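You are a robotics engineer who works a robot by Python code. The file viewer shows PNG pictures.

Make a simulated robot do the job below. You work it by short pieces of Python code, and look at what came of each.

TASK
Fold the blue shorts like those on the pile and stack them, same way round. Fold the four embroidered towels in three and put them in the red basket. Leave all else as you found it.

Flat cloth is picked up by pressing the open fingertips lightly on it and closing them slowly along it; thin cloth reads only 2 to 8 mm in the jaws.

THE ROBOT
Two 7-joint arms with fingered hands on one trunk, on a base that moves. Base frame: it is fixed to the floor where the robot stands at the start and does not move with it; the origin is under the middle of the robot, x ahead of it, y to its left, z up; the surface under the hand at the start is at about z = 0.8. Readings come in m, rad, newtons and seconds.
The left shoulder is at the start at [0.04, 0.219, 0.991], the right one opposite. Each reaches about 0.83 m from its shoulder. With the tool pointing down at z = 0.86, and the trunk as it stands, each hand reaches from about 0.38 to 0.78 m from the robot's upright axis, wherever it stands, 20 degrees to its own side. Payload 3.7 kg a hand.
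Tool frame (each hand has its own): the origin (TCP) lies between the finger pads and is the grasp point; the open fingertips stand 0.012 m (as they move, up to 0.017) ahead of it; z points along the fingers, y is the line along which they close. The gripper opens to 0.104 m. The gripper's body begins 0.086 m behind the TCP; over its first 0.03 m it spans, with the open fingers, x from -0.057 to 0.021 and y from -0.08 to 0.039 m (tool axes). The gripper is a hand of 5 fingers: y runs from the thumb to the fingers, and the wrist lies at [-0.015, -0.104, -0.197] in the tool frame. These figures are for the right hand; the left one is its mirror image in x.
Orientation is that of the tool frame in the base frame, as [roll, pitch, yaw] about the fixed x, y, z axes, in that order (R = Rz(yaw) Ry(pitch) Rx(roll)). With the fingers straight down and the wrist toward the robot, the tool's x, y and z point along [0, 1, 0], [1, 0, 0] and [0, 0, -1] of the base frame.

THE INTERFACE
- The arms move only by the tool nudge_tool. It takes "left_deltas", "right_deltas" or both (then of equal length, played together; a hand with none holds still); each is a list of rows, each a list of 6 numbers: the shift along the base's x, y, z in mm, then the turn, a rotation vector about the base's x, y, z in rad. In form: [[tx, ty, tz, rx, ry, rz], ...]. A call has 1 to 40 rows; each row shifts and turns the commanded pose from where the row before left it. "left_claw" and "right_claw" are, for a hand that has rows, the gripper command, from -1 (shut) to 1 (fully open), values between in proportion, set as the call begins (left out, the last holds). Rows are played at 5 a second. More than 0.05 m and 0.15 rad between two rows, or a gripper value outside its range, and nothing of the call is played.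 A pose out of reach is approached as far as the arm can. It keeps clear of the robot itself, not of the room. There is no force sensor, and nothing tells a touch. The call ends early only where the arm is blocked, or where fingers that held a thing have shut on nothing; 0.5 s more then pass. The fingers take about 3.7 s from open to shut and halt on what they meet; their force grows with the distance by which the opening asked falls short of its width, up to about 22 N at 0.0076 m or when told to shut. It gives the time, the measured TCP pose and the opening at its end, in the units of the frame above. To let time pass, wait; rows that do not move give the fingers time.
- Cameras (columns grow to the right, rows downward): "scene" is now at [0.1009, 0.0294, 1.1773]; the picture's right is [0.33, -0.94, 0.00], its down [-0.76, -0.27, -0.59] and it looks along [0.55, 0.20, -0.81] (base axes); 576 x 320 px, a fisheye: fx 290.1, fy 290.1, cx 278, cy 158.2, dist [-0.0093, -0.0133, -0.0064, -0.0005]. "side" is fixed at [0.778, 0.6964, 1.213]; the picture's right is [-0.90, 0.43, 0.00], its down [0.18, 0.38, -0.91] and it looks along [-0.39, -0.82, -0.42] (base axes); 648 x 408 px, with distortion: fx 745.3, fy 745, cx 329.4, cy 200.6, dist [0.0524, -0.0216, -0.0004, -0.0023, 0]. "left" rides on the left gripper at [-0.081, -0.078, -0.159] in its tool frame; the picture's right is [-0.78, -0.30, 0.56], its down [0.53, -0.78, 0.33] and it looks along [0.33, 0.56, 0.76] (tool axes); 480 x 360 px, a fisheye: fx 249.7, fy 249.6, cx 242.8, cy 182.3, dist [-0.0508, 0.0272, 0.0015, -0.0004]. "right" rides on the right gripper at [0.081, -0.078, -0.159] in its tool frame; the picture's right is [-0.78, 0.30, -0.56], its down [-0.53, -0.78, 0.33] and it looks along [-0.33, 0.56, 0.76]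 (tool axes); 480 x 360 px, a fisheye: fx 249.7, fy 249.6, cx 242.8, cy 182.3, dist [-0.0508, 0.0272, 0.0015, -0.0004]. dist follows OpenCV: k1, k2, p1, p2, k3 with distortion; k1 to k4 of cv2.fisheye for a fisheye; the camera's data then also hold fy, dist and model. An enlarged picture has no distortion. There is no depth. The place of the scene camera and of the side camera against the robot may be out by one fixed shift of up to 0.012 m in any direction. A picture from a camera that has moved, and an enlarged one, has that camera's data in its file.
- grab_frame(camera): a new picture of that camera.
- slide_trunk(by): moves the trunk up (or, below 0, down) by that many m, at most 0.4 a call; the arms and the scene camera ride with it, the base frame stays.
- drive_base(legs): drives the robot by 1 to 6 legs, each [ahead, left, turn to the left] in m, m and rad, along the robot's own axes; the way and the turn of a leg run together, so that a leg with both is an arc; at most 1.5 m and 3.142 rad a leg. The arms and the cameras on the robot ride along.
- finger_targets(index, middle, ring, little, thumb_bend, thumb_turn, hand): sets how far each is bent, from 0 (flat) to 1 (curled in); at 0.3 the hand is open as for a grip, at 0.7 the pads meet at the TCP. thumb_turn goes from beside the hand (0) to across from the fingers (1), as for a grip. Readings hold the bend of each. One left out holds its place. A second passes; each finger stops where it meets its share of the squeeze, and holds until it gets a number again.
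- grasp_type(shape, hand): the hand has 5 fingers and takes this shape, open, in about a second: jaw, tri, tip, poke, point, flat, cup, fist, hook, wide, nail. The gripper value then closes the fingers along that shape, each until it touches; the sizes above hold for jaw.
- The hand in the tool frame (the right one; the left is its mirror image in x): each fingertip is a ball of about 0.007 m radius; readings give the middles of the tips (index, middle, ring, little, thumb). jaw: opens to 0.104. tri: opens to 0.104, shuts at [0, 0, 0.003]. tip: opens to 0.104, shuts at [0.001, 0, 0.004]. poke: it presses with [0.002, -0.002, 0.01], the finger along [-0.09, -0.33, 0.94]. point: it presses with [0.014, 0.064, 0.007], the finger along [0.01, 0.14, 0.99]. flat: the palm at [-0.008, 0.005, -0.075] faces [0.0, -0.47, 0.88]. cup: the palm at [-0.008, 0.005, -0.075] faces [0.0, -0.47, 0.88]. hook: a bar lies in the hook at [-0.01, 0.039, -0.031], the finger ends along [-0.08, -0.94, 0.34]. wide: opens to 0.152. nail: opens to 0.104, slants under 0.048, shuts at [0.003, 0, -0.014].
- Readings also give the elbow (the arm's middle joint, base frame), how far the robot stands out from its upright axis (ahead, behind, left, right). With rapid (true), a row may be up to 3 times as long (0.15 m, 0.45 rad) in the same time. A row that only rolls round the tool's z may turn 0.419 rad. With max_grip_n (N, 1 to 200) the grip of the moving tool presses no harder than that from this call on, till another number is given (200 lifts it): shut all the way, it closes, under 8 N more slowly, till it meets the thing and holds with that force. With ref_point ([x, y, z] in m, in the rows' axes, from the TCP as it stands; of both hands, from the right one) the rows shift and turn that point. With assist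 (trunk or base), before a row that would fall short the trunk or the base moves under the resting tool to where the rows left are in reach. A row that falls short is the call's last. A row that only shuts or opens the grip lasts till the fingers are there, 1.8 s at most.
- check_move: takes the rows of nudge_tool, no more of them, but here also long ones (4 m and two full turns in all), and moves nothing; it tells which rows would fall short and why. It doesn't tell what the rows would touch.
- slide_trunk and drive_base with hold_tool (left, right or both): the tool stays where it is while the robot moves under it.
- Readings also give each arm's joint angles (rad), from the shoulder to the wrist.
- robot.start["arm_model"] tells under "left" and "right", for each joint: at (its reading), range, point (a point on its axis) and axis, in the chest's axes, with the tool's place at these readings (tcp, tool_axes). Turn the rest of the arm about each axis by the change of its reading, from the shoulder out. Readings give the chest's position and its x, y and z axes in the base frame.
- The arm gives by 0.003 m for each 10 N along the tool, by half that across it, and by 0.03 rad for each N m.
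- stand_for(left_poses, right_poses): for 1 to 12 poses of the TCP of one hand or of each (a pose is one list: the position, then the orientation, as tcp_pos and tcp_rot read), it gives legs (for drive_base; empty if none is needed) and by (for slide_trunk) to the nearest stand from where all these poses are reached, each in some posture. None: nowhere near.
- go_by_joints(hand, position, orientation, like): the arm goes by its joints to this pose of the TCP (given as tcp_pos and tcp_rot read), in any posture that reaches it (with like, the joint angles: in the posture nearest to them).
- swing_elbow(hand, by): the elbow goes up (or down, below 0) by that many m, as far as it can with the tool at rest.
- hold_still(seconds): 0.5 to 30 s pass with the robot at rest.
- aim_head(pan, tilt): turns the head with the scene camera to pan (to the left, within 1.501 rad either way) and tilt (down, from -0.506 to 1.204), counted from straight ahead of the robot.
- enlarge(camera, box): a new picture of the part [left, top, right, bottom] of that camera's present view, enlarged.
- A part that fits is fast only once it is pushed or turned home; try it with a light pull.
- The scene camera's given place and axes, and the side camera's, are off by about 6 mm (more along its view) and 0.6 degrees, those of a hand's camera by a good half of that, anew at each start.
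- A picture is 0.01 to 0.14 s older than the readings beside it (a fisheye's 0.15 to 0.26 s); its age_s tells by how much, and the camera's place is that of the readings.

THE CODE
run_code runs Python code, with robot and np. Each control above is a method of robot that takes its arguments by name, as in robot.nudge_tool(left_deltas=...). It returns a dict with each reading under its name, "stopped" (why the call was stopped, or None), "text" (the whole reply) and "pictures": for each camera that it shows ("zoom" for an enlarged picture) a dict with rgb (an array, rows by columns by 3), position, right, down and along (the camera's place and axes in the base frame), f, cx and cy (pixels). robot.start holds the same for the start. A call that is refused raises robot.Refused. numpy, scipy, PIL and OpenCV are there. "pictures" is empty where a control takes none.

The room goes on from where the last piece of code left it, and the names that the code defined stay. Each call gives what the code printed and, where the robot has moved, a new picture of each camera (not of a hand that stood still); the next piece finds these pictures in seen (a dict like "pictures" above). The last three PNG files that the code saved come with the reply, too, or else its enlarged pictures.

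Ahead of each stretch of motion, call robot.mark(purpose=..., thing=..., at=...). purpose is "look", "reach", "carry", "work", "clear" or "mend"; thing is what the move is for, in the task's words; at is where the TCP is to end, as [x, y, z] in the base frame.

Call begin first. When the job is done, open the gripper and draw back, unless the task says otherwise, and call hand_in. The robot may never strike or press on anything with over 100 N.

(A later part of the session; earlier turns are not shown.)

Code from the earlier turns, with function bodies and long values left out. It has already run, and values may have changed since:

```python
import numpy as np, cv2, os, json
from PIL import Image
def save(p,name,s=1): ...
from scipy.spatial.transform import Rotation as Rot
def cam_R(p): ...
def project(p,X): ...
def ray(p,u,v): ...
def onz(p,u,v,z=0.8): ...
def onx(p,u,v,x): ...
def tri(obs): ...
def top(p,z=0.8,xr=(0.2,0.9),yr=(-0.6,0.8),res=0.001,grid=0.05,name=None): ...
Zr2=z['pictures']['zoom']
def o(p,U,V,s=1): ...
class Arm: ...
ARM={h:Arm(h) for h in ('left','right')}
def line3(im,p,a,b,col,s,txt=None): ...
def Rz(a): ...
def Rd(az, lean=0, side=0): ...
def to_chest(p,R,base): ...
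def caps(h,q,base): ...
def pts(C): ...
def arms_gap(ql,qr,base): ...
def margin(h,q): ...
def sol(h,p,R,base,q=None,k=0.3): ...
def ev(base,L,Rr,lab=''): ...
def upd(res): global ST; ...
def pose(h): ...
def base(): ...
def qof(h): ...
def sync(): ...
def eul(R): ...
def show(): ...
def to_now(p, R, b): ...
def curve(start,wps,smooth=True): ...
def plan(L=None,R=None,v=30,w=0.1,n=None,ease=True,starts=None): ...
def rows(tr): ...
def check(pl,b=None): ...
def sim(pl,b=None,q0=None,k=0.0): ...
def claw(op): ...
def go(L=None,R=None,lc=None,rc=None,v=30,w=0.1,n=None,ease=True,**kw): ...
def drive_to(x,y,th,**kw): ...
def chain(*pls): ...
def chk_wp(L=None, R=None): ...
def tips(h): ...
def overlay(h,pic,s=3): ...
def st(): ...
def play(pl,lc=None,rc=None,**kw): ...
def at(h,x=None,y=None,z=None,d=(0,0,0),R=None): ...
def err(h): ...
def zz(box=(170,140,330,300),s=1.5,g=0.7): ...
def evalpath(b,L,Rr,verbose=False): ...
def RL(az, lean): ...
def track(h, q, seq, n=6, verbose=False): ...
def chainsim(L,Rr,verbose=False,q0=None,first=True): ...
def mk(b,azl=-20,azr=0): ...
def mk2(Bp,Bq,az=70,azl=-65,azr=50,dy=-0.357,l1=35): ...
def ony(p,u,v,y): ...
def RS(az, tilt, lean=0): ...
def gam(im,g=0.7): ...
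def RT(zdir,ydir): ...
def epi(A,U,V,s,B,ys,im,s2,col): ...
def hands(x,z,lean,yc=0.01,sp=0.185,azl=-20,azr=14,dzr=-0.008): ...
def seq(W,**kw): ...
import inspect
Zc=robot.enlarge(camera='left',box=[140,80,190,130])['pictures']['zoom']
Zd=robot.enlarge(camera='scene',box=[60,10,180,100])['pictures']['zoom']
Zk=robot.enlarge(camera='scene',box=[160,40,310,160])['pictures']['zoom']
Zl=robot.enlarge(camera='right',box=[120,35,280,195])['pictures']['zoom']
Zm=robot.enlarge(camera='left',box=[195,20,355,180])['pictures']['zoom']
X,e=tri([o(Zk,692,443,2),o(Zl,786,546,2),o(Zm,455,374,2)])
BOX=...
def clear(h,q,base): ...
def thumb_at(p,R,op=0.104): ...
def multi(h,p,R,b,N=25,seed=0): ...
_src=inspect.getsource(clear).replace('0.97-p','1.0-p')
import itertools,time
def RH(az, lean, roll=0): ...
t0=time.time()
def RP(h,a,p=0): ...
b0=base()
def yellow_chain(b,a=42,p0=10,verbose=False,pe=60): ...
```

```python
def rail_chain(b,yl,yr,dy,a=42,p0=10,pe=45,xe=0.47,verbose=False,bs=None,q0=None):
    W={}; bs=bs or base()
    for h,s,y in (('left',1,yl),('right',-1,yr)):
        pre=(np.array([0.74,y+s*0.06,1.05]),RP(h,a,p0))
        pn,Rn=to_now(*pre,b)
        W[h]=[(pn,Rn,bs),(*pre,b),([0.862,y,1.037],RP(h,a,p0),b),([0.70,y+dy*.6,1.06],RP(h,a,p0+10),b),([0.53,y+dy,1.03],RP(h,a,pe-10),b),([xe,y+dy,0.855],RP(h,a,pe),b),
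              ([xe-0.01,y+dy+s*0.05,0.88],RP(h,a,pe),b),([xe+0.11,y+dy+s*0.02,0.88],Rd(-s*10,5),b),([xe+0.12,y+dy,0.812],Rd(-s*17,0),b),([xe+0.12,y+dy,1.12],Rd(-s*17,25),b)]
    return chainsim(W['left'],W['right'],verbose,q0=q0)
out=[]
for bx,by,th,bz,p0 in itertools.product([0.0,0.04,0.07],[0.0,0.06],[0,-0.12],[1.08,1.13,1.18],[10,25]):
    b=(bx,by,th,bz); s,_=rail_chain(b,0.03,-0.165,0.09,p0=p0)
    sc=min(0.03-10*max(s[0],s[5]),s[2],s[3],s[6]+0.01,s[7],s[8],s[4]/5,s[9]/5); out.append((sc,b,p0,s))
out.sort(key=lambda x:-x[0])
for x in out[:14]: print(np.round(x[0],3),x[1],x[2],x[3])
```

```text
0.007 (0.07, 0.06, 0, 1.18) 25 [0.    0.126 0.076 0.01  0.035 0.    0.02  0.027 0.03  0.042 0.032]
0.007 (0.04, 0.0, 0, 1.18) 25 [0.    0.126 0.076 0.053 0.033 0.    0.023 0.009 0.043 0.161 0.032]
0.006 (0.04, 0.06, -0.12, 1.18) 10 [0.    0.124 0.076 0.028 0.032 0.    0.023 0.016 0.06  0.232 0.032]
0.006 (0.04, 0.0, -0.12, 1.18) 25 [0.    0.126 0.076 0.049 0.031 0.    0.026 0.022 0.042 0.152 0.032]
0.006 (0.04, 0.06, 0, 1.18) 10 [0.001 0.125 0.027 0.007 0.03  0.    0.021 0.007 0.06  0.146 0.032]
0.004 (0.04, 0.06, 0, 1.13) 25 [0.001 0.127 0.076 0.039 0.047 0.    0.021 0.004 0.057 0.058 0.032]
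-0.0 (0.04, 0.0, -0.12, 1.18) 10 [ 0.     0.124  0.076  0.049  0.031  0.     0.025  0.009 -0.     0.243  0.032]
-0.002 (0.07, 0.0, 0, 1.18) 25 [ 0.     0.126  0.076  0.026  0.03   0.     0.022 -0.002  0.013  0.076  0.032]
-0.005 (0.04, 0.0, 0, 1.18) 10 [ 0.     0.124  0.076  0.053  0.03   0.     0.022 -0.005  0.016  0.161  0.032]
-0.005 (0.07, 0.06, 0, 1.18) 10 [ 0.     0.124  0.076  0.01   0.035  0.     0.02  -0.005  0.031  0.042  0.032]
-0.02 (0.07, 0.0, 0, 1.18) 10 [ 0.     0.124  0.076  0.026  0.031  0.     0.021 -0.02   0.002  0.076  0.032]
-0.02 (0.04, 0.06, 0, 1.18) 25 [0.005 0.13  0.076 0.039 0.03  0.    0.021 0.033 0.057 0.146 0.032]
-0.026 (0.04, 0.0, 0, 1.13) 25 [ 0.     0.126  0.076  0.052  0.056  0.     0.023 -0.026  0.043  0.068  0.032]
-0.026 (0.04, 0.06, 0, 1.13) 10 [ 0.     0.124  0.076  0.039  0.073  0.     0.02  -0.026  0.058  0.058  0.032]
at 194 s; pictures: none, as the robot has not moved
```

```python
def swivel(h,p,R,b,q3):
    q=np.array([1.1,0.6,q3,1.6,0.4,-1.0,2.0]); pc,Rc=to_chest(p,R,b)
    for i in range(8):
        q[2]=q3; q,e=ARM[h].ik(pc,Rc,q)
    return q,e
def rail_W(h,b,y,dy,a=42,p0=10,pe=25,xe=0.47,ze=0.875,b2=None):
    s=1 if h=='left' else -1; b2=b2 or b
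    return [([0.74,y+s*0.06,1.05],RP(h,a,p0),b),([0.862,y,1.037],RP(h,a,p0),b),([0.70,y+dy*.6,1.06],RP(h,a,p0+5),b),([0.53,y+dy,1.03],RP(h,a,pe),b2),([xe,y+dy,ze],RP(h,a,pe),b2),
              ([xe-0.01,y+dy+s*0.05,ze+0.02],RP(h,a,pe),b2),([xe+0.11,y+dy+s*0.02,0.88],Rd(-s*10,5),b2),([xe+0.12,y+dy,0.812],Rd(-s*17,0),b2),([xe+0.12,y+dy,1.12],Rd(-s*17,25),b2)]
def arm_eval(h,W,q3,verbose=False):
    q,e=swivel(h,*W[0],q3); Z=track(h,q,W,n=4,verbose=verbose)
    s=np.array([max([e]+[z_[1] for z_ in Z]),*np.min([z_[2] for z_ in Z],0),min(z_[3] for z_ in Z)])
    return min(0.06-10*s[0],s[1]+0.01,s[2],s[3],s[4]/5),s,q
out=[]
for bx,by,th,bz,p0,a in itertools.product([0.0,0.04,0.08],[0.0,0.06],[0,-0.12],[1.08,1.13,1.18],[10,22],[42]):
    b=(bx,by,th,bz); r=[]
    for h,y in (('left',0.03),('right',-0.165)):
        r.append(max([(*arm_eval(h,rail_W(h,b,y,0.09,a,p0),q3),q3) for q3 in (-0.3,-0.7,-1.1,-1.5)],key=lambda x:x[0]))
    out.append((min(r[0][0],r[1][0]),b,p0,a,r))
out.sort(key=lambda x:-x[0])
for x in out[:12]: print(np.round(x[0],3),x[1],x[2],x[3],[(np.round(r[1],3).tolist(),r[3]) for r in x[4]])
```

```text
0.016 (0.04, 0.0, 0, 1.18) 22 42 [([0.0, 0.126, 0.062, 0.029, 0.127], -0.7), ([0.0, 0.048, 0.016, 0.016, 0.113], -0.7)]
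0.015 (0.04, 0.0, 0, 1.18) 10 42 [([0.0, 0.124, 0.062, 0.028, 0.127], -0.7), ([0.0, 0.053, 0.016, 0.015, 0.17], -0.7)]
0.008 (0.04, 0.06, 0, 1.18) 22 42 [([0.002, 0.128, 0.062, 0.012, 0.038], -1.1), ([0.0, 0.096, 0.016, 0.031, 0.12], -0.3)]
0.007 (0.04, 0.0, -0.12, 1.18) 10 42 [([0.0, 0.124, 0.036, 0.02, 0.036], -0.3), ([0.0, 0.075, 0.016, 0.018, 0.247], -0.7)]
0.007 (0.04, 0.0, -0.12, 1.18) 22 42 [([0.0, 0.126, 0.042, 0.021, 0.036], -0.3), ([0.0, 0.06, 0.016, 0.025, 0.242], -0.7)]
0.007 (0.04, 0.06, 0, 1.13) 22 42 [([0.0, 0.126, 0.015, 0.008, 0.061], -0.7), ([0.0, 0.061, 0.016, 0.032, 0.036], -0.7)]
0.006 (0.04, 0.06, 0, 1.13) 10 42 [([0.0, 0.125, 0.061, 0.009, 0.031], -1.1), ([0.0, 0.065, 0.016, 0.031, 0.041], -0.7)]
0.006 (0.04, 0.0, 0, 1.13) 22 42 [([0.0, 0.126, 0.055, 0.022, 0.04], -0.7), ([0.0, 0.034, 0.016, 0.012, 0.031], -1.1)]
0.006 (0.04, 0.0, 0, 1.13) 10 42 [([0.0, 0.124, 0.047, 0.022, 0.04], -0.7), ([0.0, 0.034, 0.016, 0.012, 0.031], -1.5)]
0.006 (0.04, 0.06, -0.12, 1.18) 10 42 [([0.0, 0.124, 0.062, 0.006, 0.031], -1.5), ([0.0, 0.1, 0.016, 0.04, 0.21], -0.7)]
0.006 (0.04, 0.06, -0.12, 1.18) 22 42 [([0.0, 0.126, 0.062, 0.006, 0.031], -1.1), ([0.0, 0.081, 0.016, 0.043, 0.152], -0.7)]
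-0.002 (0.04, 0.06, 0, 1.18) 10 42 [([0.001, 0.125, 0.036, -0.002, 0.031], -1.5), ([0.0, 0.076, 0.016, 0.037, 0.12], -0.7)]
at 194 s; pictures: none, as the robot has not moved
```

```python
def rail_W(h,b,y,b2,yc,a=42,p0=12,pe=35,xe=0.42,ze=0.868):
    s=1 if h=='left' else -1; y2=yc+s*0.0975
    M=Rz(b2[2]-b[2]); pm=M@(np.array([0.862,y,1.037])-[b[0],b[1],b[3]])+[b2[0],b2[1],b2[3]]
    return [([0.74,y+s*0.06,1.05],RP(h,a,p0),b),([0.862,y,1.037],RP(h,a,p0),b),(pm,M@RP(h,a,p0),b2),([0.52,y2,1.03],RP(h,a,pe-10),b2),([xe,y2,ze],RP(h,a,pe),b2),
              ([xe-0.01,y2+s*0.05,ze+0.02],RP(h,a,pe),b2),([xe+0.11,y2+s*0.02,0.88],Rd(-s*10,5),b2),([xe+0.12,y2,0.812],Rd(-s*17,0),b2),([xe+0.12,y2,1.15],Rd(-s*17,25),b2)]
out=[]
for bx,by,th,bz,db in itertools.product([0.04,0.07],[-0.04,0.0],[0,-0.1],[1.10,1.14,1.18],[0.14,0.2]):
    b=(bx,by,th,bz); b2=(bx-db,by+0.07,th,bz); r=[]
    for h,y in (('left',0.03),('right',-0.165)):
        r.append(max([(*arm_eval(h,rail_W(h,b,y,b2,0.005),q3),q3) for q3 in (-0.3,-0.7,-1.1,-1.5)],key=lambda x:x[0]))
    out.append((min(r[0][0],r[1][0]),b,b2,r))
out.sort(key=lambda x:-x[0])
for x in out[:10]: print(np.round(x[0],3),x[1],np.round(x[2],2),[(np.round(r[1],3).tolist(),r[3]) for r in x[3]])
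def bask_W(h,b,x0=0.69,yc=-0.372,azl=-24,azr=-2,zf=0.808):
    s=1 if h=='left' else -1; az=azl if s>0 else azr; y=yc+s*0.095
    return [([x0-0.05,y,zf+0.34],RL(az,25),b),([x0+0.04,y,zf+0.235],RL(az,20),b),([x0+0.14,y,zf+0.135],RL(az,25),b),([x0+0.02,y,zf+0.022],RL(az,25),b),([x0-0.0,y,zf+0.05],RL(az,22),b),([x0,y+0.03,zf+0.16],RL(az,22),b)]
def swivel0(h,p,R,b,q3):
    q=np.array([1.2,0.6,q3,1.5,0.9,-1.2,0.7]); pc,Rc=to_chest(p,R,b)
    for i in range(8):
        q[2]=q3; q,e=ARM[h].ik(pc,Rc,q)
    return q,e
def arm_eval0(h,W,q3,verbose=False):
    q,e=swivel0(h,*W[0],q3); Z=track(h,q,W,n=4,verbose=verbose)
    s=np.array([max([e]+[z_[1] for z_ in Z]),*np.min([z_[2] for z_ in Z],0),min(z_[3] for z_ in Z)])
    return min(0.06-10*s[0],s[1]+0.01,s[2],s[3],s[4]/5),s,q
out=[]
for bx,by,th,bz in itertools.product([0.10,0.14],[-0.12,-0.06,0.0],[-0.15,-0.3,-0.45],[1.10,1.14,1.18]):
    b=(bx,by,th,bz); r=[]
    for h in ('left','right'):
        r.append(max([(*arm_eval0(h,bask_W(h,b),q3),q3) for q3 in (-0.4,-0.8,-1.2)],key=lambda x:x[0]))
    out.append((min(r[0][0],r[1][0]),b,r))
out.sort(key=lambda x:-x[0])
for x in out[:12]: print(np.round(x[0],3),x[1],[(np.round(r[1],3).tolist(),r[3]) for r in x[2]])
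```

```text
0.019 (0.04, -0.04, 0, 1.18) [-0.16  0.03  0.    1.18] [([0.0, 0.125, 0.073, 0.108, 0.463], -0.7), ([0.0, 0.071, 0.019, 0.137, 0.142], -1.1)]
0.019 (0.04, 0.0, 0, 1.18) [-0.16  0.07  0.    1.18] [([0.0, 0.125, 0.073, 0.093, 0.312], -0.7), ([0.0, 0.09, 0.019, 0.149, 0.136], -1.1)]
0.019 (0.04, -0.04, -0.1, 1.18) [-0.16  0.03 -0.1   1.18] [([0.0, 0.125, 0.073, 0.089, 0.501], -0.3), ([0.003, 0.089, 0.019, 0.09, 0.096], -1.1)]
0.019 (0.04, 0.0, -0.1, 1.14) [-0.16  0.07 -0.1   1.14] [([0.0, 0.125, 0.073, 0.124, 0.456], -0.7), ([0.0, 0.102, 0.019, 0.124, 0.286], -1.1)]
0.019 (0.04, 0.0, -0.1, 1.18) [-0.16  0.07 -0.1   1.18] [([0.0, 0.125, 0.073, 0.116, 0.439], -0.7), ([0.001, 0.108, 0.019, 0.098, 0.096], -1.1)]
0.019 (0.07, 0.0, 0, 1.1) [-0.07  0.07  0.    1.1 ] [([0.0, 0.125, 0.04, 0.073, 0.214], -0.7), ([0.0, 0.076, 0.019, 0.106, 0.184], -0.7)]
0.019 (0.07, 0.0, 0, 1.14) [-0.07  0.07  0.    1.14] [([0.0, 0.125, 0.073, 0.063, 0.275], -0.7), ([0.0, 0.082, 0.019, 0.106, 0.247], -0.7)]
0.019 (0.07, -0.04, 0, 1.1) [-0.07  0.03  0.    1.1 ] [([0.0, 0.125, 0.073, 0.082, 0.182], -0.7), ([0.0, 0.067, 0.019, 0.092, 0.17], -0.7)]
0.019 (0.07, 0.0, 0, 1.18) [-0.07  0.07  0.    1.18] [([0.0, 0.125, 0.073, 0.055, 0.354], -0.7), ([0.0, 0.09, 0.019, 0.106, 0.312], -0.7)]
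0.019 (0.07, -0.04, 0, 1.14) [-0.07  0.03  0.    1.14] [([0.0, 0.125, 0.073, 0.081, 0.244], -0.7), ([0.0, 0.071, 0.019, 0.092, 0.233], -0.7)]
0.001 (0.14, 0.0, -0.3, 1.18) [([0.0, 0.137, 0.007, 0.015, 0.06], -0.4), ([0.0, 0.007, 0.001, 0.145, 0.346], -0.4)]
0.001 (0.14, -0.06, -0.45, 1.18) [([0.0, 0.137, 0.007, 0.101, 0.118], -0.8), ([0.005, 0.007, 0.001, 0.107, 0.096], -0.4)]
0.001 (0.14, 0.0, -0.3, 1.14) [([0.0, 0.137, 0.007, 0.083, 0.181], -1.2), ([0.0, -0.007, 0.001, 0.159, 0.464], -0.8)]
0.001 (0.14, 0.0, -0.3, 1.1) [([0.0, 0.137, 0.007, 0.091, 0.199], -1.2), ([0.0, -0.002, 0.001, 0.164, 0.511], -0.8)]
0.001 (0.14, -0.06, -0.45, 1.14) [([0.0, 0.137, 0.007, 0.14, 0.209], -1.2), ([0.0, 0.007, 0.001, 0.11, 0.175], -0.4)]
0.001 (0.1, -0.06, -0.3, 1.14) [([0.0, 0.137, 0.007, 0.107, 0.362], -1.2), ([0.004, 0.001, 0.001, 0.127, 0.096], -0.4)]
-0.01 (0.14, -0.12, -0.45, 1.18) [([0.0, 0.137, 0.007, 0.156, 0.198], -1.2), ([0.0, -0.02, 0.001, 0.088, 0.33], -0.4)]
-0.011 (0.1, -0.06, -0.3, 1.1) [([0.0, 0.137, 0.007, 0.111, 0.374], -1.2), ([0.001, 0.005, -0.011, 0.128, 0.096], -0.4)]
-0.012 (0.14, -0.06, -0.3, 1.14) [([0.0, 0.137, 0.007, 0.11, 0.305], -1.2), ([0.0, -0.022, 0.001, 0.144, 0.62], -0.4)]
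-0.013 (0.14, -0.12, -0.45, 1.14) [([0.0, 0.137, 0.007, 0.157, 0.194], -1.2), ([0.0, -0.023, -0.007, 0.096, 0.349], -0.4)]
-0.014 (0.14, -0.06, -0.3, 1.18) [([0.0, 0.137, 0.007, 0.097, 0.308], -1.2), ([0.0, -0.024, 0.001, 0.139, 0.654], -0.4)]
-0.017 (0.14, -0.06, -0.3, 1.1) [([0.0, 0.137, 0.007, 0.12, 0.311], -1.2), ([0.0, -0.018, -0.017, 0.148, 0.547], -0.4)]
at 194 s; pictures: none, as the robot has not moved
```

```python
def bask_W(h,b,x0=0.70,yc=-0.358,azl=-26,azr=-8,zf=0.808,sp=0.185,lean=18):
    s=1 if h=='left' else -1; az=azl if s>0 else azr; y=yc+s*sp/2
    return [([x0-0.05,y,zf+0.34],RL(az,lean+7),b),([x0+0.04,y,zf+0.235],RL(az,lean+5),b),([x0+0.14,y,zf+0.135],RL(az,lean+8),b),([x0+0.02,y,zf+0.022],RL(az,lean),b),([x0-0.0,y,zf+0.05],RL(az,lean),b),([x0,y+0.03,zf+0.16],RL(az,lean),b)]
out=[]
for bx,by,th,bz in itertools.product([0.11,0.15],[-0.06,-0.02,0.02,0.06],[-0.25,-0.35,-0.45],[1.10,1.14]):
    b=(bx,by,th,bz); r=[]
    for h in ('left','right'):
        r.append([(*arm_eval0(h,bask_W(h,b),q3),q3) for q3 in ((-1.1,) if h=='left' else (-0.4,-0.7))])
    out.append((min(r[0][0][0],np.mean([x[0] for x in r[1]])),b,r[0]+r[1]))
out.sort(key=lambda x:-x[0])
for x in out[:10]: print(np.round(x[0],3),x[1],[(np.round(r[1],3).tolist(),r[3]) for r in x[2]])
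b=out[0][1]
for azl,azr,sp in [(-26,-8,0.185),(-22,-4,0.19),(-22,-8,0.19),(-24,-6,0.195),(-20,0,0.19)]:
    ql=swivel0('left',*bask_W('left',b,azl=azl,sp=sp)[3],-1.1)[0]; qr=swivel0('right',*bask_W('right',b,azr=azr,sp=sp)[3],-0.5)[0]
    print(azl,azr,sp,round(arms_gap(ql,qr,b),3),np.round(clear('right',qr,b),3))
```

```text
0.012 (0.15, -0.02, -0.45, 1.14) [([0.0, 0.128, 0.016, 0.124, 0.209], -1.1), ([0.002, 0.034, 0.012, 0.111, 0.096], -0.4), ([0.002, 0.01, 0.012, 0.111, 0.096], -0.7)]
0.012 (0.15, 0.02, -0.35, 1.14) [([0.0, 0.128, 0.016, 0.085, 0.259], -1.1), ([0.0, 0.034, 0.012, 0.139, 0.35], -0.4), ([0.0, 0.026, 0.012, 0.143, 0.351], -0.7)]
0.01 (0.15, 0.02, -0.25, 1.14) [([0.004, 0.13, 0.016, 0.076, 0.051], -1.1), ([0.0, 0.032, 0.012, 0.165, 0.682], -0.4), ([0.0, 0.011, 0.012, 0.176, 0.682], -0.7)]
0.009 (0.11, -0.02, -0.25, 1.14) [([0.004, 0.131, 0.016, 0.076, 0.044], -1.1), ([0.0, 0.026, 0.012, 0.142, 0.346], -0.4), ([0.0, -0.004, 0.012, 0.147, 0.347], -0.7)]
0.007 (0.15, -0.02, -0.35, 1.14) [([0.0, 0.128, 0.016, 0.103, 0.276], -1.1), ([0.0, 0.023, 0.011, 0.135, 0.588], -0.4), ([0.0, -0.008, 0.012, 0.146, 0.613], -0.7)]
0.005 (0.15, 0.02, -0.25, 1.1) [([0.003, 0.13, 0.016, 0.079, 0.067], -1.1), ([0.0, 0.034, -0.003, 0.168, 0.626], -0.4), ([0.0, 0.015, 0.012, 0.18, 0.72], -0.7)]
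0.003 (0.11, -0.06, -0.35, 1.14) [([0.0, 0.128, 0.016, 0.121, 0.352], -1.1), ([0.004, 0.022, 0.012, 0.114, 0.096], -0.4), ([0.004, -0.016, 0.012, 0.114, 0.096], -0.7)]
0.003 (0.15, 0.02, -0.35, 1.1) [([0.0, 0.128, 0.016, 0.095, 0.272], -1.1), ([0.0, 0.034, -0.006, 0.143, 0.422], -0.4), ([0.0, 0.03, 0.012, 0.149, 0.423], -0.7)]
0.003 (0.11, -0.02, -0.25, 1.1) [([0.001, 0.129, 0.016, 0.076, 0.031], -1.1), ([0.0, 0.03, -0.006, 0.146, 0.418], -0.4), ([0.0, 0.002, 0.012, 0.152, 0.419], -0.7)]
-0.001 (0.15, -0.02, -0.25, 1.14) [([0.0, 0.128, 0.016, 0.084, 0.255], -1.1), ([0.0, 0.002, 0.012, 0.16, 0.645], -0.4), ([0.0, -0.023, 0.012, 0.174, 0.804], -0.7)]
-26 -8 0.185 0.014 [0.035 0.009 0.117]
-22 -4 0.19 0.011 [0.025 0.012 0.12 ]
-22 -8 0.19 0.011 [0.032 0.01  0.118]
-24 -6 0.195 0.019 [0.026 0.012 0.12 ]
-20 0 0.19 0.01 [0.018 0.012 0.122]
at 194 s; pictures: none, as the robot has not moved
```

```python
def ride(p,R,b,b2):
    M=Rz(b2[2]-b[2]); return M@(np.array(p)-[b[0],b[1],b[3]])+[b2[0],b2[1],b2[3]],M@R,b2
def full_chain(b,b2,b3,yl=0.03,yr=-0.165,yc=0.005,verbose=False):
    W={}
    for h,y in (('left',yl),('right',yr)):
        w=[ride(*pose(h),base(),b)]+rail_W(h,b,y,b2,yc)
        s=1 if h=='left' else -1; az=-25 if s>0 else -6
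        w[-3:]=[([0.53,yc+s*0.115,0.88],Rd(az,5),b2),([0.54,yc+s*0.095,0.812],Rd(az,0),b2)]
        bw=bask_W(h,b3,azl=-25,azr=-6,sp=0.19)
        w+=[ride(*bw[0][:2],b3,b2)]+bw
        W[h]=w
    return chainsim(W['left'],W['right'],verbose)
for b,b2 in [((0.07,0.03,0,1.14),(-0.10,0.08,0,1.14)),((0.07,0.035,-0.08,1.14),(-0.10,0.08,-0.08,1.14)),((0.06,0.04,-0.12,1.14),(-0.10,0.1,-0.15,1.14)),((0.06,0.04,-0.12,1.18),(-0.10,0.1,-0.15,1.18))]:
    print(b,full_chain(b,b2,(0.14,0.0,-0.33,b[3]))[0])
full_chain((0.06,0.04,-0.12,1.14),(-0.10,0.1,-0.15,1.14),(0.14,0.0,-0.33,1.14),verbose=True)[0]
```

```text
(0.07, 0.03, 0, 1.14) [ 0.     0.125  0.015  0.075  0.086  0.     0.005 -0.003  0.128  0.353  0.016]
(0.07, 0.035, -0.08, 1.14) [ 0.     0.125  0.015  0.078  0.049  0.     0.004 -0.     0.117  0.372  0.016]
(0.06, 0.04, -0.12, 1.14) [0.    0.125 0.015 0.079 0.037 0.    0.004 0.008 0.115 0.373 0.016]
(0.06, 0.04, -0.12, 1.18) [0.    0.125 0.015 0.079 0.054 0.    0.001 0.012 0.101 0.14  0.017]
   l [ 0.51 -0.11  1.02] [ 1.69 -0.   -1.55  1.83  0.73 -1.82  1.61] e 0.000 [0.316 0.148 0.079] m 0.19
   l [0.74 0.09 1.05] [ 1.13  0.65 -1.18  1.76  0.01 -1.11  2.85] e 0.000 [0.247 0.176 0.107] m 0.15
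   l [0.86 0.03 1.04] [ 1.26  0.26 -1.21  1.   -0.01 -0.75  2.82] e 0.000 [0.125 0.133 0.144] m 0.16
   l [0.7  0.07 1.04] [ 1.26  0.26 -1.21  1.   -0.01 -0.75  2.82] e 0.000 [0.151 0.142 0.144] m 0.18
   l [0.52 0.1  1.03] [ 1.15  0.59 -1.17  1.93  0.22 -1.43  2.82] e 0.000 [0.315 0.177 0.155] m 0.18
   l [0.42 0.1  0.87] [ 0.77  0.61 -1.25  2.08 -0.01 -1.48  2.97] e 0.000 [0.345 0.073 0.105] m 0.04
   l [0.41 0.15 0.89] [ 0.76  0.79 -1.2   2.22  0.05 -1.45  2.96] e 0.000 [0.296 0.076 0.089] m 0.04
   l [0.53 0.12 0.88] [ 1.49  0.58 -1.68  1.48  0.98 -0.85  0.86] e 0.000 [0.288 0.099 0.12 ] m 0.33
   l [0.54 0.1  0.81] [ 1.39  0.43 -1.72  1.23  1.04 -0.79  0.77] e 0.000 [0.371 0.077 0.172] m 0.83
   l [ 0.45 -0.07  1.15] [ 1.95  0.02 -1.55  1.42  0.9  -1.51  1.24] e 0.000 [0.402 0.131 0.101] m 0.42
   l [ 0.65 -0.26  1.15] [ 1.95  0.02 -1.55  1.42  0.9  -1.51  1.24] e 0.000 [0.235 0.185 0.101] m 0.42
   l [ 0.74 -0.26  1.04] [ 1.74  0.04 -1.67  1.22  0.77 -1.24  1.2 ] e 0.000 [0.224 0.113 0.105] m 0.43
   l [ 0.84 -0.26  0.94] [ 1.53 -0.09 -1.76  0.69  0.66 -0.84  1.1 ] e 0.000 [0.128 0.11  0.104] m 0.31
   l [ 0.72 -0.26  0.83] [ 1.39 -0.01 -1.83  1.12  0.51 -1.07  1.44] e 0.000 [0.146 0.015 0.107] m 0.34
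   l [ 0.7  -0.26  0.86] [ 1.44  0.01 -1.81  1.25  0.54 -1.17  1.45] e 0.000 [0.235 0.02  0.11 ] m 0.39
   l [ 0.7  -0.23  0.97] [ 1.64  0.15 -1.7   1.46  0.7  -1.3   1.35] e 0.000 [0.24  0.059 0.119] m 0.44
   r [ 0.54 -0.33  1.02] [ 0.82  1.25 -0.59  2.03  1.08 -0.98  0.49] e 0.000 [0.013 0.134 0.234] m 0.48
   r [ 0.74 -0.22  1.05] [ 0.76  0.41 -0.34  1.53  0.43 -0.77  1.77] e 0.000 [0.026 0.008 0.146] m 0.57
   r [ 0.86 -0.16  1.04] [ 1.12  0.11 -0.46  0.76  0.41 -0.44  1.65] e 0.000 [0.125 0.012 0.118] m 0.51
   r [ 0.7  -0.13  1.04] [ 1.12  0.11 -0.46  0.76  0.41 -0.44  1.65] e 0.000 [0.153 0.083 0.118] m 0.51
   r [ 0.52 -0.09  1.03] [ 0.73  0.29 -0.41  1.78  0.31 -1.21  1.9 ] e 0.000 [0.267 0.088 0.115] m 0.55
   r [ 0.42 -0.09  0.87] [ 0.28  0.4  -0.42  1.99  0.23 -1.13  1.97] e 0.000 [0.252 0.032 0.117] m 0.53
   r [ 0.41 -0.14  0.89] [ 0.27  0.53 -0.32  2.03  0.39 -1.12  1.92] e 0.000 [0.215 0.019 0.125] m 0.48
   r [ 0.53 -0.11  0.88] [ 1.09  0.36 -0.99  1.31  0.55 -1.24  0.73] e 0.000 [0.195 0.03  0.152] m 0.58
   r [ 0.54 -0.09  0.81] [ 1.06  0.24 -1.03  1.06  0.55 -1.13  0.69] e 0.000 [0.25  0.065 0.129] m 0.64
   r [ 0.48 -0.25  1.15] [ 1.31  0.8  -0.67  1.58  1.01 -1.24  0.33] e 0.000 [0.131 0.077 0.154] m 0.77
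   r [ 0.65 -0.45  1.15] [ 1.31  0.8  -0.67  1.58  1.01 -1.24  0.33] e 0.000 [0.004 0.166 0.23 ] m 0.77
   r [ 0.74 -0.45  1.04] [ 1.24  0.6  -0.77  1.24  0.9  -0.98  0.22] e 0.000 [0.008 0.13  0.198] m 0.81
   r [ 0.84 -0.45  0.94] [ 1.32  0.21 -0.76  0.41  1.1  -0.54 -0.31] e 0.000 [0.028 0.114 0.143] m 0.37
   r [ 0.72 -0.45  0.83] [ 0.91  0.58 -0.83  1.14  0.82 -0.67  0.19] e 0.000 [0.028 0.012 0.153] m 0.60
   r [ 0.7  -0.45  0.86] [ 0.89  0.66 -0.81  1.3   0.81 -0.75  0.26] e 0.000 [0.028 0.016 0.184] m 0.99
   r [ 0.7  -0.42  0.97] [ 1.06  0.66 -0.78  1.46  0.81 -1.02  0.36] e 0.000 [0.034 0.052 0.198] m 0.98
at 194 s; pictures: none, as the robot has not moved
```

```python
def RP(h,a,p=0,r=26):
    a=np.radians(a); s=1 if h=='left' else -1
    return Rot.from_euler('y',p,degrees=True).as_matrix()@Rot.from_euler('x',s*r,degrees=True).as_matrix()@RT([np.cos(a),-s*np.sin(a),0],[np.sin(a),s*np.cos(a),0])
rail_W.__defaults__=(42,0,35,0.42,0.86)
for b,b2 in [((0.07,0.03,0,1.14),(-0.10,0.08,0,1.14)),((0.07,0.035,-0.08,1.14),(-0.10,0.08,-0.08,1.14)),((0.06,0.04,-0.12,1.14),(-0.10,0.1,-0.15,1.14)),((0.05,0.05,-0.12,1.16),(-0.10,0.1,-0.15,1.16))]:
    print(b,full_chain(b,b2,(0.14,0.015,-0.34,b[3]))[0])
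full_chain((0.06,0.045,-0.12,1.15),(-0.10,0.1,-0.12,1.15),(0.14,0.015,-0.34,1.15),verbose=True)[0]
```

```text
(0.07, 0.03, 0, 1.14) [ 0.     0.123  0.015  0.075  0.177  0.002  0.01  -0.01   0.13   0.096  0.015]
(0.07, 0.035, -0.08, 1.14) [ 0.     0.123  0.015  0.078  0.184  0.002  0.011 -0.006  0.117  0.096  0.015]
(0.06, 0.04, -0.12, 1.14) [0.    0.123 0.015 0.079 0.187 0.002 0.013 0.002 0.112 0.096 0.015]
(0.05, 0.05, -0.12, 1.16) [0.    0.123 0.015 0.079 0.187 0.005 0.017 0.012 0.097 0.096 0.013]
   l [ 0.51 -0.1   1.03] [ 1.69 -0.   -1.55  1.83  0.73 -1.82  1.61] e 0.000 [0.317 0.15  0.079] m 0.19
   l [0.74 0.09 1.05] [ 1.23  0.67 -1.4   1.74 -0.23 -1.09  2.67] e 0.000 [0.245 0.173 0.104] m 0.29
   l [0.86 0.03 1.04] [ 1.3   0.26 -1.4   0.97 -0.28 -0.73  2.75] e 0.000 [0.123 0.113 0.144] m 0.26
   l [0.7  0.08 1.04] [ 1.3   0.26 -1.4   0.97 -0.28 -0.73  2.75] e 0.000 [0.15  0.123 0.144] m 0.26
   l [0.52 0.1  1.03] [ 1.34  0.59 -1.35  1.87  0.36 -1.38  2.46] e 0.000 [0.314 0.182 0.158] m 0.37
   l [0.42 0.1  0.86] [ 1.04  0.61 -1.52  2.02  0.15 -1.43  2.69] e 0.000 [0.341 0.082 0.121] m 0.31
   l [0.41 0.15 0.88] [ 1.05  0.79 -1.5   2.16  0.19 -1.39  2.67] e 0.000 [0.293 0.085 0.106] m 0.31
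   l [0.53 0.12 0.88] [ 1.59  0.51 -1.88  1.43  1.03 -0.73  0.93] e 0.000 [0.293 0.108 0.135] m 0.44
   l [0.54 0.1  0.81] [ 1.47  0.35 -1.9   1.17  1.14 -0.68  0.81] e 0.000 [0.382 0.077 0.163] m 0.67
   l [ 0.46 -0.06  1.15] [ 2.05 -0.02 -1.71  1.38  1.01 -1.4   1.32] e 0.000 [0.403 0.131 0.092] m 0.38
   l [ 0.65 -0.26  1.15] [ 2.05 -0.02 -1.71  1.38  1.01 -1.4   1.32] e 0.000 [0.235 0.185 0.092] m 0.38
   l [ 0.74 -0.26  1.04] [ 1.82 -0.02 -1.84  1.16  0.88 -1.15  1.28] e 0.000 [0.224 0.113 0.094] m 0.38
   l [ 0.84 -0.26  0.94] [ 1.55 -0.17 -1.93  0.57  0.8  -0.77  1.13] e 0.000 [0.128 0.11  0.095] m 0.23
   l [ 0.72 -0.26  0.83] [ 1.46 -0.09 -2.    1.03  0.62 -0.99  1.53] e 0.000 [0.146 0.015 0.099] m 0.26
   l [ 0.7  -0.26  0.86] [ 1.52 -0.06 -1.98  1.17  0.65 -1.09  1.55] e 0.000 [0.235 0.02  0.103] m 0.32
   l [ 0.7  -0.23  0.97] [ 1.74  0.08 -1.88  1.41  0.81 -1.2   1.46] e 0.000 [0.24  0.059 0.111] m 0.36
   r [ 0.54 -0.32  1.03] [ 0.82  1.25 -0.59  2.03  1.08 -0.98  0.49] e 0.000 [0.016 0.135 0.234] m 0.48
   r [ 0.74 -0.22  1.05] [ 0.7   0.41 -0.34  1.51  0.36 -0.54  1.33] e 0.000 [0.029 0.01  0.143] m 0.55
   r [ 0.86 -0.16  1.04] [ 1.09  0.12 -0.49  0.73  0.36 -0.2   1.24] e 0.000 [0.123 0.011 0.117] m 0.52
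   r [ 0.7  -0.11  1.04] [ 1.09  0.12 -0.49  0.73  0.36 -0.2   1.24] e 0.000 [0.15  0.084 0.117] m 0.52
   r [ 0.52 -0.09  1.03] [ 0.75  0.28 -0.35  1.77  0.31 -1.28  1.41] e 0.000 [0.275 0.085 0.11 ] m 0.55
   r [ 0.42 -0.09  0.86] [ 0.29  0.38 -0.36  1.96  0.24 -1.17  1.47] e 0.000 [0.261 0.035 0.115] m 0.55
   r [ 0.41 -0.14  0.88] [ 0.27  0.5  -0.26  2.01  0.4  -1.18  1.42] e 0.000 [0.225 0.026 0.128] m 0.51
   r [ 0.53 -0.11  0.88] [ 0.97  0.34 -0.8   1.34  0.43 -1.29  0.64] e 0.000 [0.218 0.038 0.141] m 0.59
   r [ 0.54 -0.09  0.81] [ 0.96  0.23 -0.84  1.09  0.42 -1.17  0.61] e 0.000 [0.265 0.065 0.119] m 0.63
   r [ 0.5  -0.25  1.15] [ 1.21  0.71 -0.48  1.54  0.93 -1.3   0.22] e 0.000 [0.156 0.077 0.142] m 0.70
   r [ 0.65 -0.45  1.15] [ 1.21  0.71 -0.48  1.54  0.93 -1.3   0.22] e 0.000 [0.028 0.146 0.217] m 0.70
   r [ 0.74 -0.45  1.04] [ 1.16  0.51 -0.58  1.19  0.83 -1.03  0.08] e 0.000 [0.028 0.119 0.185] m 0.75
   r [ 0.84 -0.45  0.94] [ 1.39  0.11 -0.5   0.13  1.12 -0.5  -0.65] e 0.003 [0.028 0.114 0.134] m 0.10
   r [ 0.72 -0.45  0.83] [ 0.85  0.49 -0.63  1.06  0.81 -0.7  -0.02] e 0.000 [0.028 0.012 0.143] m 0.45
   r [ 0.7  -0.45  0.86] [ 0.82  0.56 -0.6   1.23  0.79 -0.79  0.07] e 0.000 [0.028 0.016 0.166] m 0.90
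   r [ 0.7  -0.42  0.97] [ 0.96  0.57 -0.59  1.41  0.75 -1.07  0.21] e 0.000 [0.033 0.051 0.179] m 0.94
at 194 s; pictures: none, as the robot has not moved
```

```python
robot.mark(purpose='reach',thing='yellow towel',at=[0.862,0.03,1.037])
upd(robot.slide_trunk(by=0.095)); sync()
drive_to(0.055,0.045,-0.10)
upd(robot.aim_head(pan=-0.05,tilt=0.5))
show()
pl=plan(L=[([0.62,0.02,1.07],RP('left',35,20,60)),([0.74,0.09,1.05],RP('left',42))],R=[([0.63,-0.27,1.08],RP('right',25,20,60)),([0.74,-0.225,1.05],RP('right',42))],v=35,w=0.12)
sim(pl); print(len(pl['left'][0])); print(check(pl))
```

```text
t 198.9 base [ 0.056  0.042 -0.1    1.166] out [0.57, 0.34, 0.27, 0.6]
left [ 0.5046 -0.0972  1.0516] cmd-d [-0.4 -0.3  0.2] az -10 z [ 0.34  0.07 -0.94] open 0.0399 q [ 1.7  -0.01 -1.55  1.82  0.74 -1.82  1.61] elb [0.427, 0.204, 1.207] clr [0.362 0.249 0.079]
right [ 0.542  -0.3162  1.0479] cmd-d [-0.4 -0.1  0. ] az 7 z [ 0.33  0.07 -0.94] open 0.0413 q [ 0.83  1.26 -0.59  2.04  1.09 -0.99  0.49] elb [0.1319, -0.4831, 1.106] clr [0.018 0.219 0.234]
 sim left maxerr 0.000 minclr(wall,tab,chest) [0.245 0.173 0.081] margin 0.19 qend [ 1.24  0.64 -1.46  1.69 -0.26 -1.06  2.74]
 sim right maxerr 0.000 minclr(wall,tab,chest) [0.019 0.032 0.158] margin 0.44 qend [ 0.7   0.48 -0.42  1.5   0.27 -0.48  1.5 ]
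 gap 0.035
15
every row is in reach
at 199 s; pictures: scene, right, left, side
```

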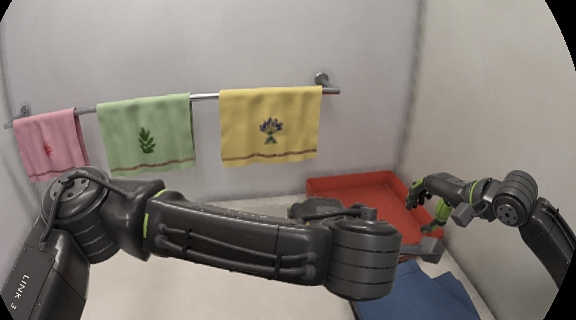

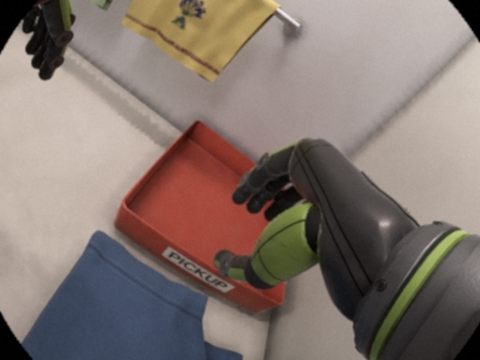

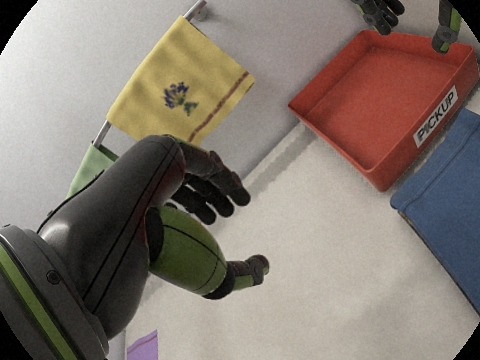

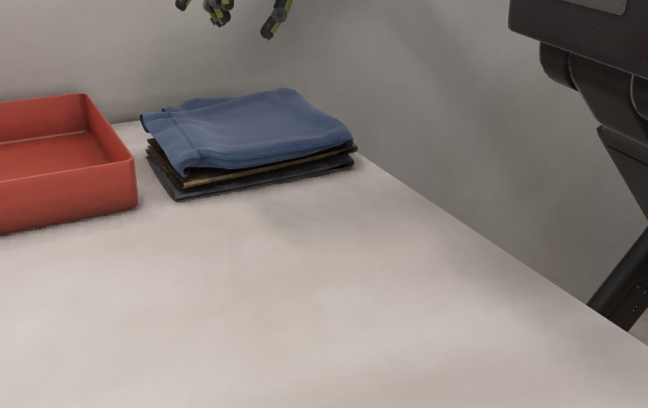

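```python
Y1=robot.enlarge(camera='scene',box=[200,65,350,180])['pictures']['zoom']; save(Y1,'a.png',2)
Y2=robot.enlarge(camera='right',box=[110,0,310,100])['pictures']['zoom']; save(Y2,'b.png',2)
Y3=robot.enlarge(camera='left',box=[95,0,265,170])['pictures']['zoom']; save(Y3,'c.png',2)
```

```text
at 199 s; pictures: a.png, b.png, c.png
```

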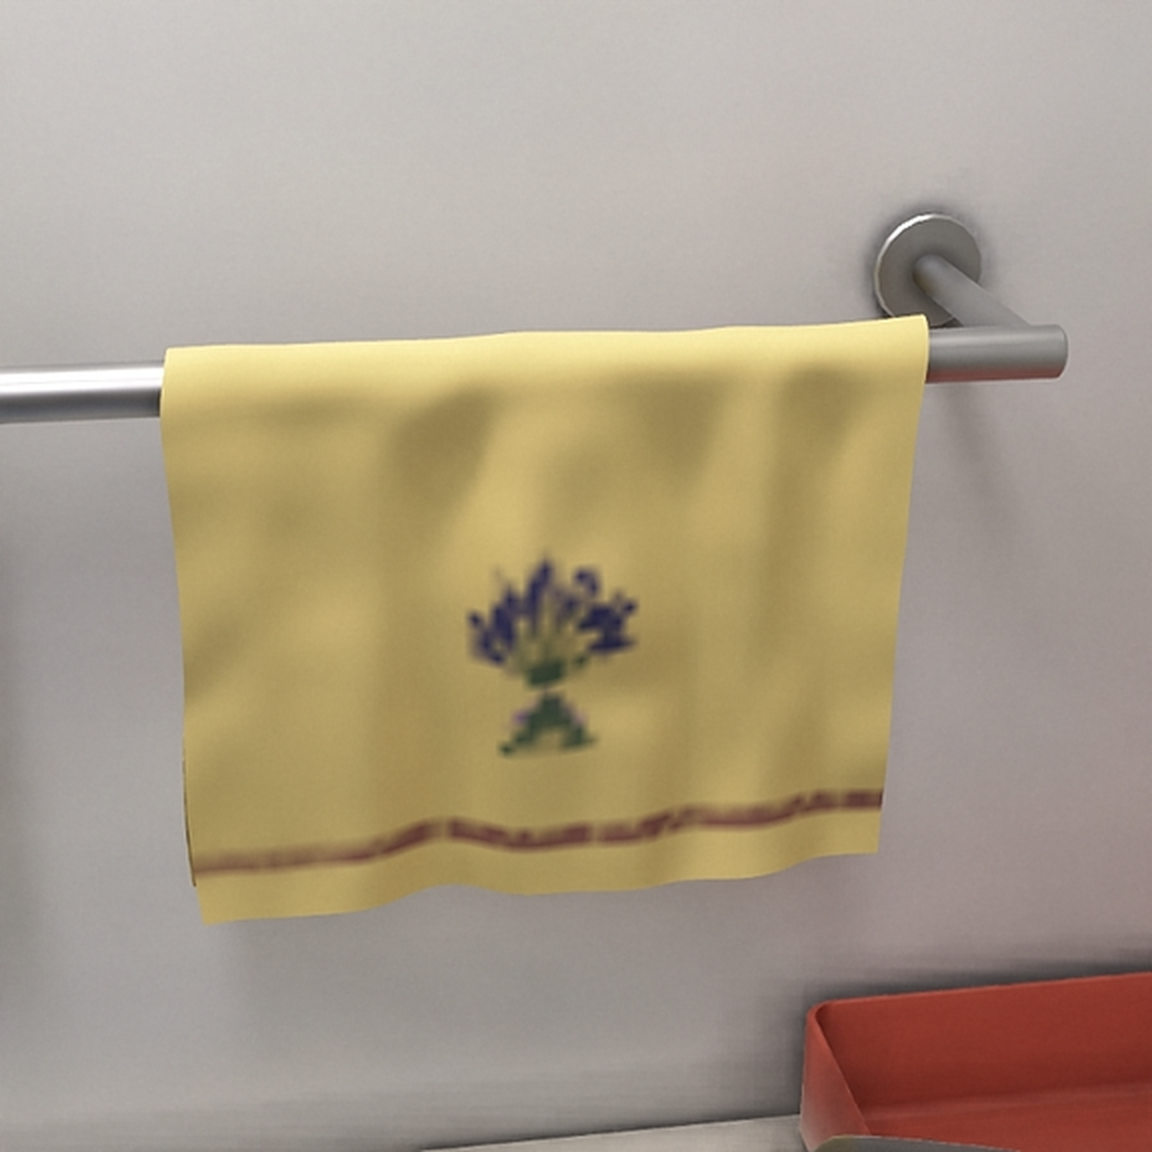

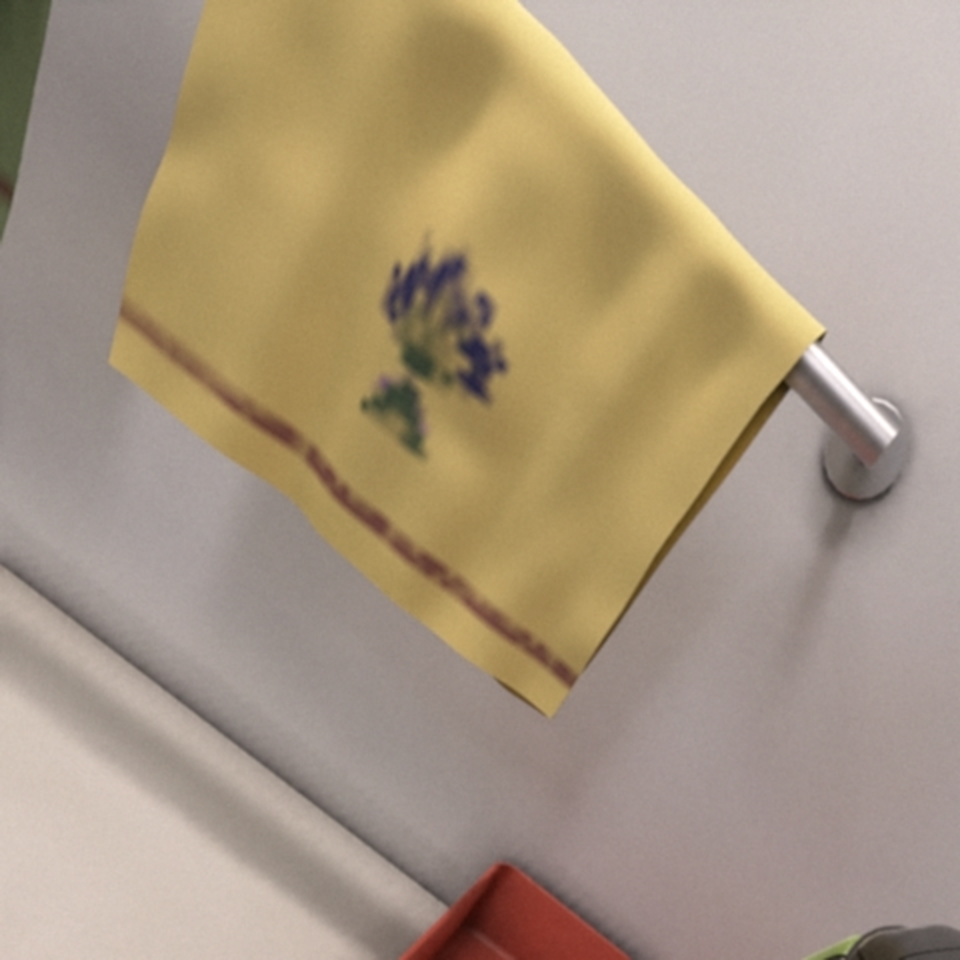

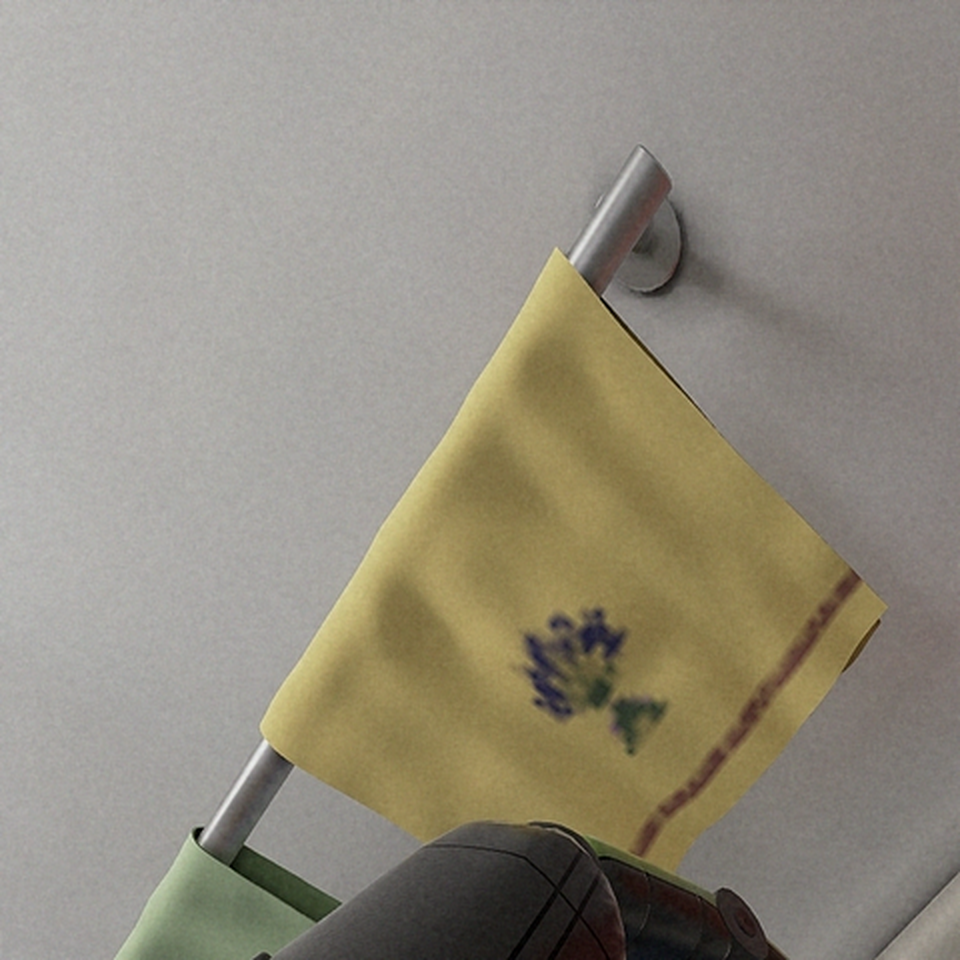

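```python
print('BL',tri([o(Y1,206,923,2),o(Y2,108,360,2),o(Zr2,174,763,2)]))
print('BR',tri([o(Y1,877,851,2),o(Y2,549,717,2),o(Y3,887,607,2),o(Zr2,604,768,2)]))
print('BRback',tri([o(Zc,579,529,2),o(Y3,880,622,2),o(Y2,553,712,2)]))
print('BLback',tri([o(Y1,193,885,2),o(Zr2,170,741,2),o(Zd,431,806,2)]))
print('TR',tri([o(Y1,924,316,2),o(Y2,826,334,2),o(Y3,556,247,2)]))
print('motif',tri([o(Y1,545,673,2),o(Y2,418,358,2),o(Y3,599,692,2)]))
print('plate',tri([o(Y1,928,270,2),o(Y2,868,448,2),o(Y3,637,236,2)]))
play(pl,lc=0.036,rc=0.036); show()
```

```text
BL (array([0.8718, 0.0672, 0.9989]), [0.0016, 0.0014, 0.0004])
BR (array([ 0.8692, -0.1924,  1.0105]), [0.0044, 0.0015, 0.0069, 0.0012])
BRback (array([ 0.8839, -0.1894,  1.0074]), [0.0017, 0.0015, 0.0012])
BLback (array([0.8534, 0.0688, 1.0237]), [0.0015, 0.0043, 0.0039])
TR (array([ 0.877 , -0.1986,  1.2143]), [0.0042, 0.0043, 0.0074])
motif (array([ 0.8632, -0.0631,  1.0979]), [0.0047, 0.0011, 0.0055])
plate (array([ 0.9945, -0.2364,  1.2015]), [0.0048, 0.0029, 0.0071])
t 202.8 base [ 0.058  0.044 -0.1    1.166] out [0.74, 0.34, 0.46, 0.43]
left [0.7399 0.0896 1.0505] cmd-d [-0.1 -0.4  0.5] az 45 z [ 0.74 -0.6  -0.3 ] open 0.036 q [ 1.23  0.64 -1.44  1.7  -0.26 -1.08  2.71] elb [0.385, 0.4049, 1.08] clr [0.246 0.172 0.198]
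right [ 0.74   -0.2244  1.05  ] cmd-d [0.  0.6 0. ] az -45 z [ 0.74  0.6  -0.3 ] open 0.0343 q [ 0.69  0.48 -0.41  1.52  0.28 -0.49  1.49] elb [0.2518, -0.337, 0.9592] clr [0.167 0.031 0.158]
at 203 s; pictures: scene, right, left, side
```

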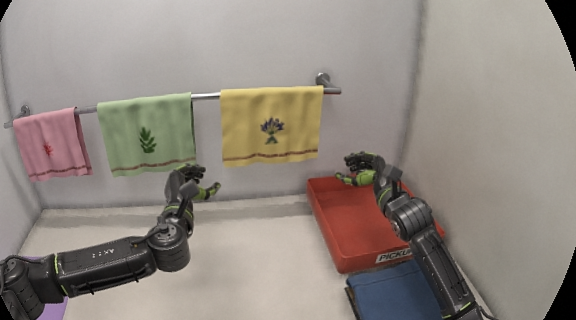

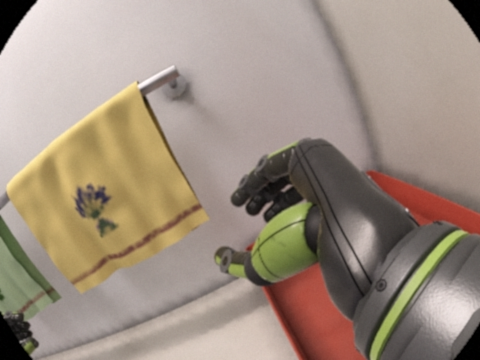

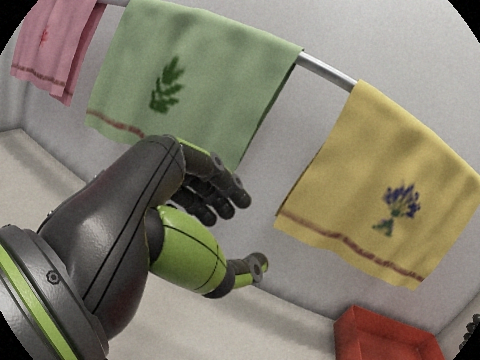

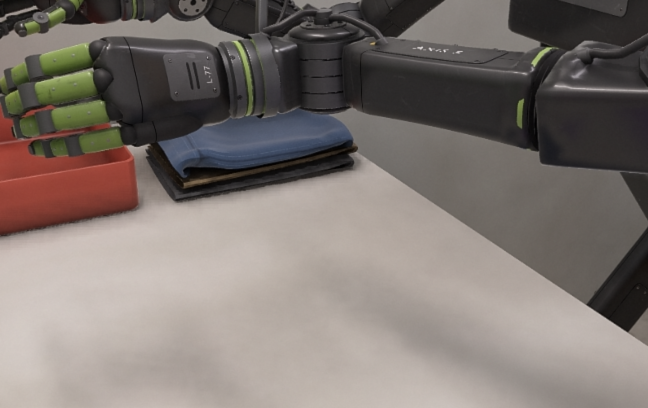

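```python
def enl(cam,u,v,r):
    W,H={'left':(480,360),'right':(480,360),'scene':(576,320),'side':(648,408)}[cam]
    u=min(max(u,r),W-r); v=min(max(v,r),H-r)
    return robot.enlarge(camera=cam,box=[int(u-r),int(v-r),int(u+r),int(v+r)])['pictures']['zoom']
def grid4(ps,name='a.png',g=0.8,sz=600):
    ims=[np.array(Image.fromarray(gam(p['rgb'],g)).resize((sz,int(round(sz*p['rgb'].shape[0]/p['rgb'].shape[1]))),Image.BICUBIC)) for p in ps]
    ims=[np.vstack([i,np.zeros((sz-i.shape[0],sz,3),np.uint8)]) if i.shape[0]<sz else i[:sz] for i in ims]
    while len(ims)%2: ims.append(np.zeros_like(ims[0]))
    Image.fromarray(np.vstack([np.hstack(ims[i:i+2]) for i in range(0,len(ims),2)])).save(name)
    global G4,GS; G4=ps; GS=sz
def og(U,V):
    i=2*int(V//GS)+int(U//GS); p=G4[i]; return o(p,U%GS,V%GS,GS/p['rgb'].shape[1])
ps=[enl('left',290,210,45),enl('right',85,280,45),enl('left',425,272,45),enl('right',195,205,45)]
grid4(ps)
```

```text
at 203 s; pictures: a.png
```

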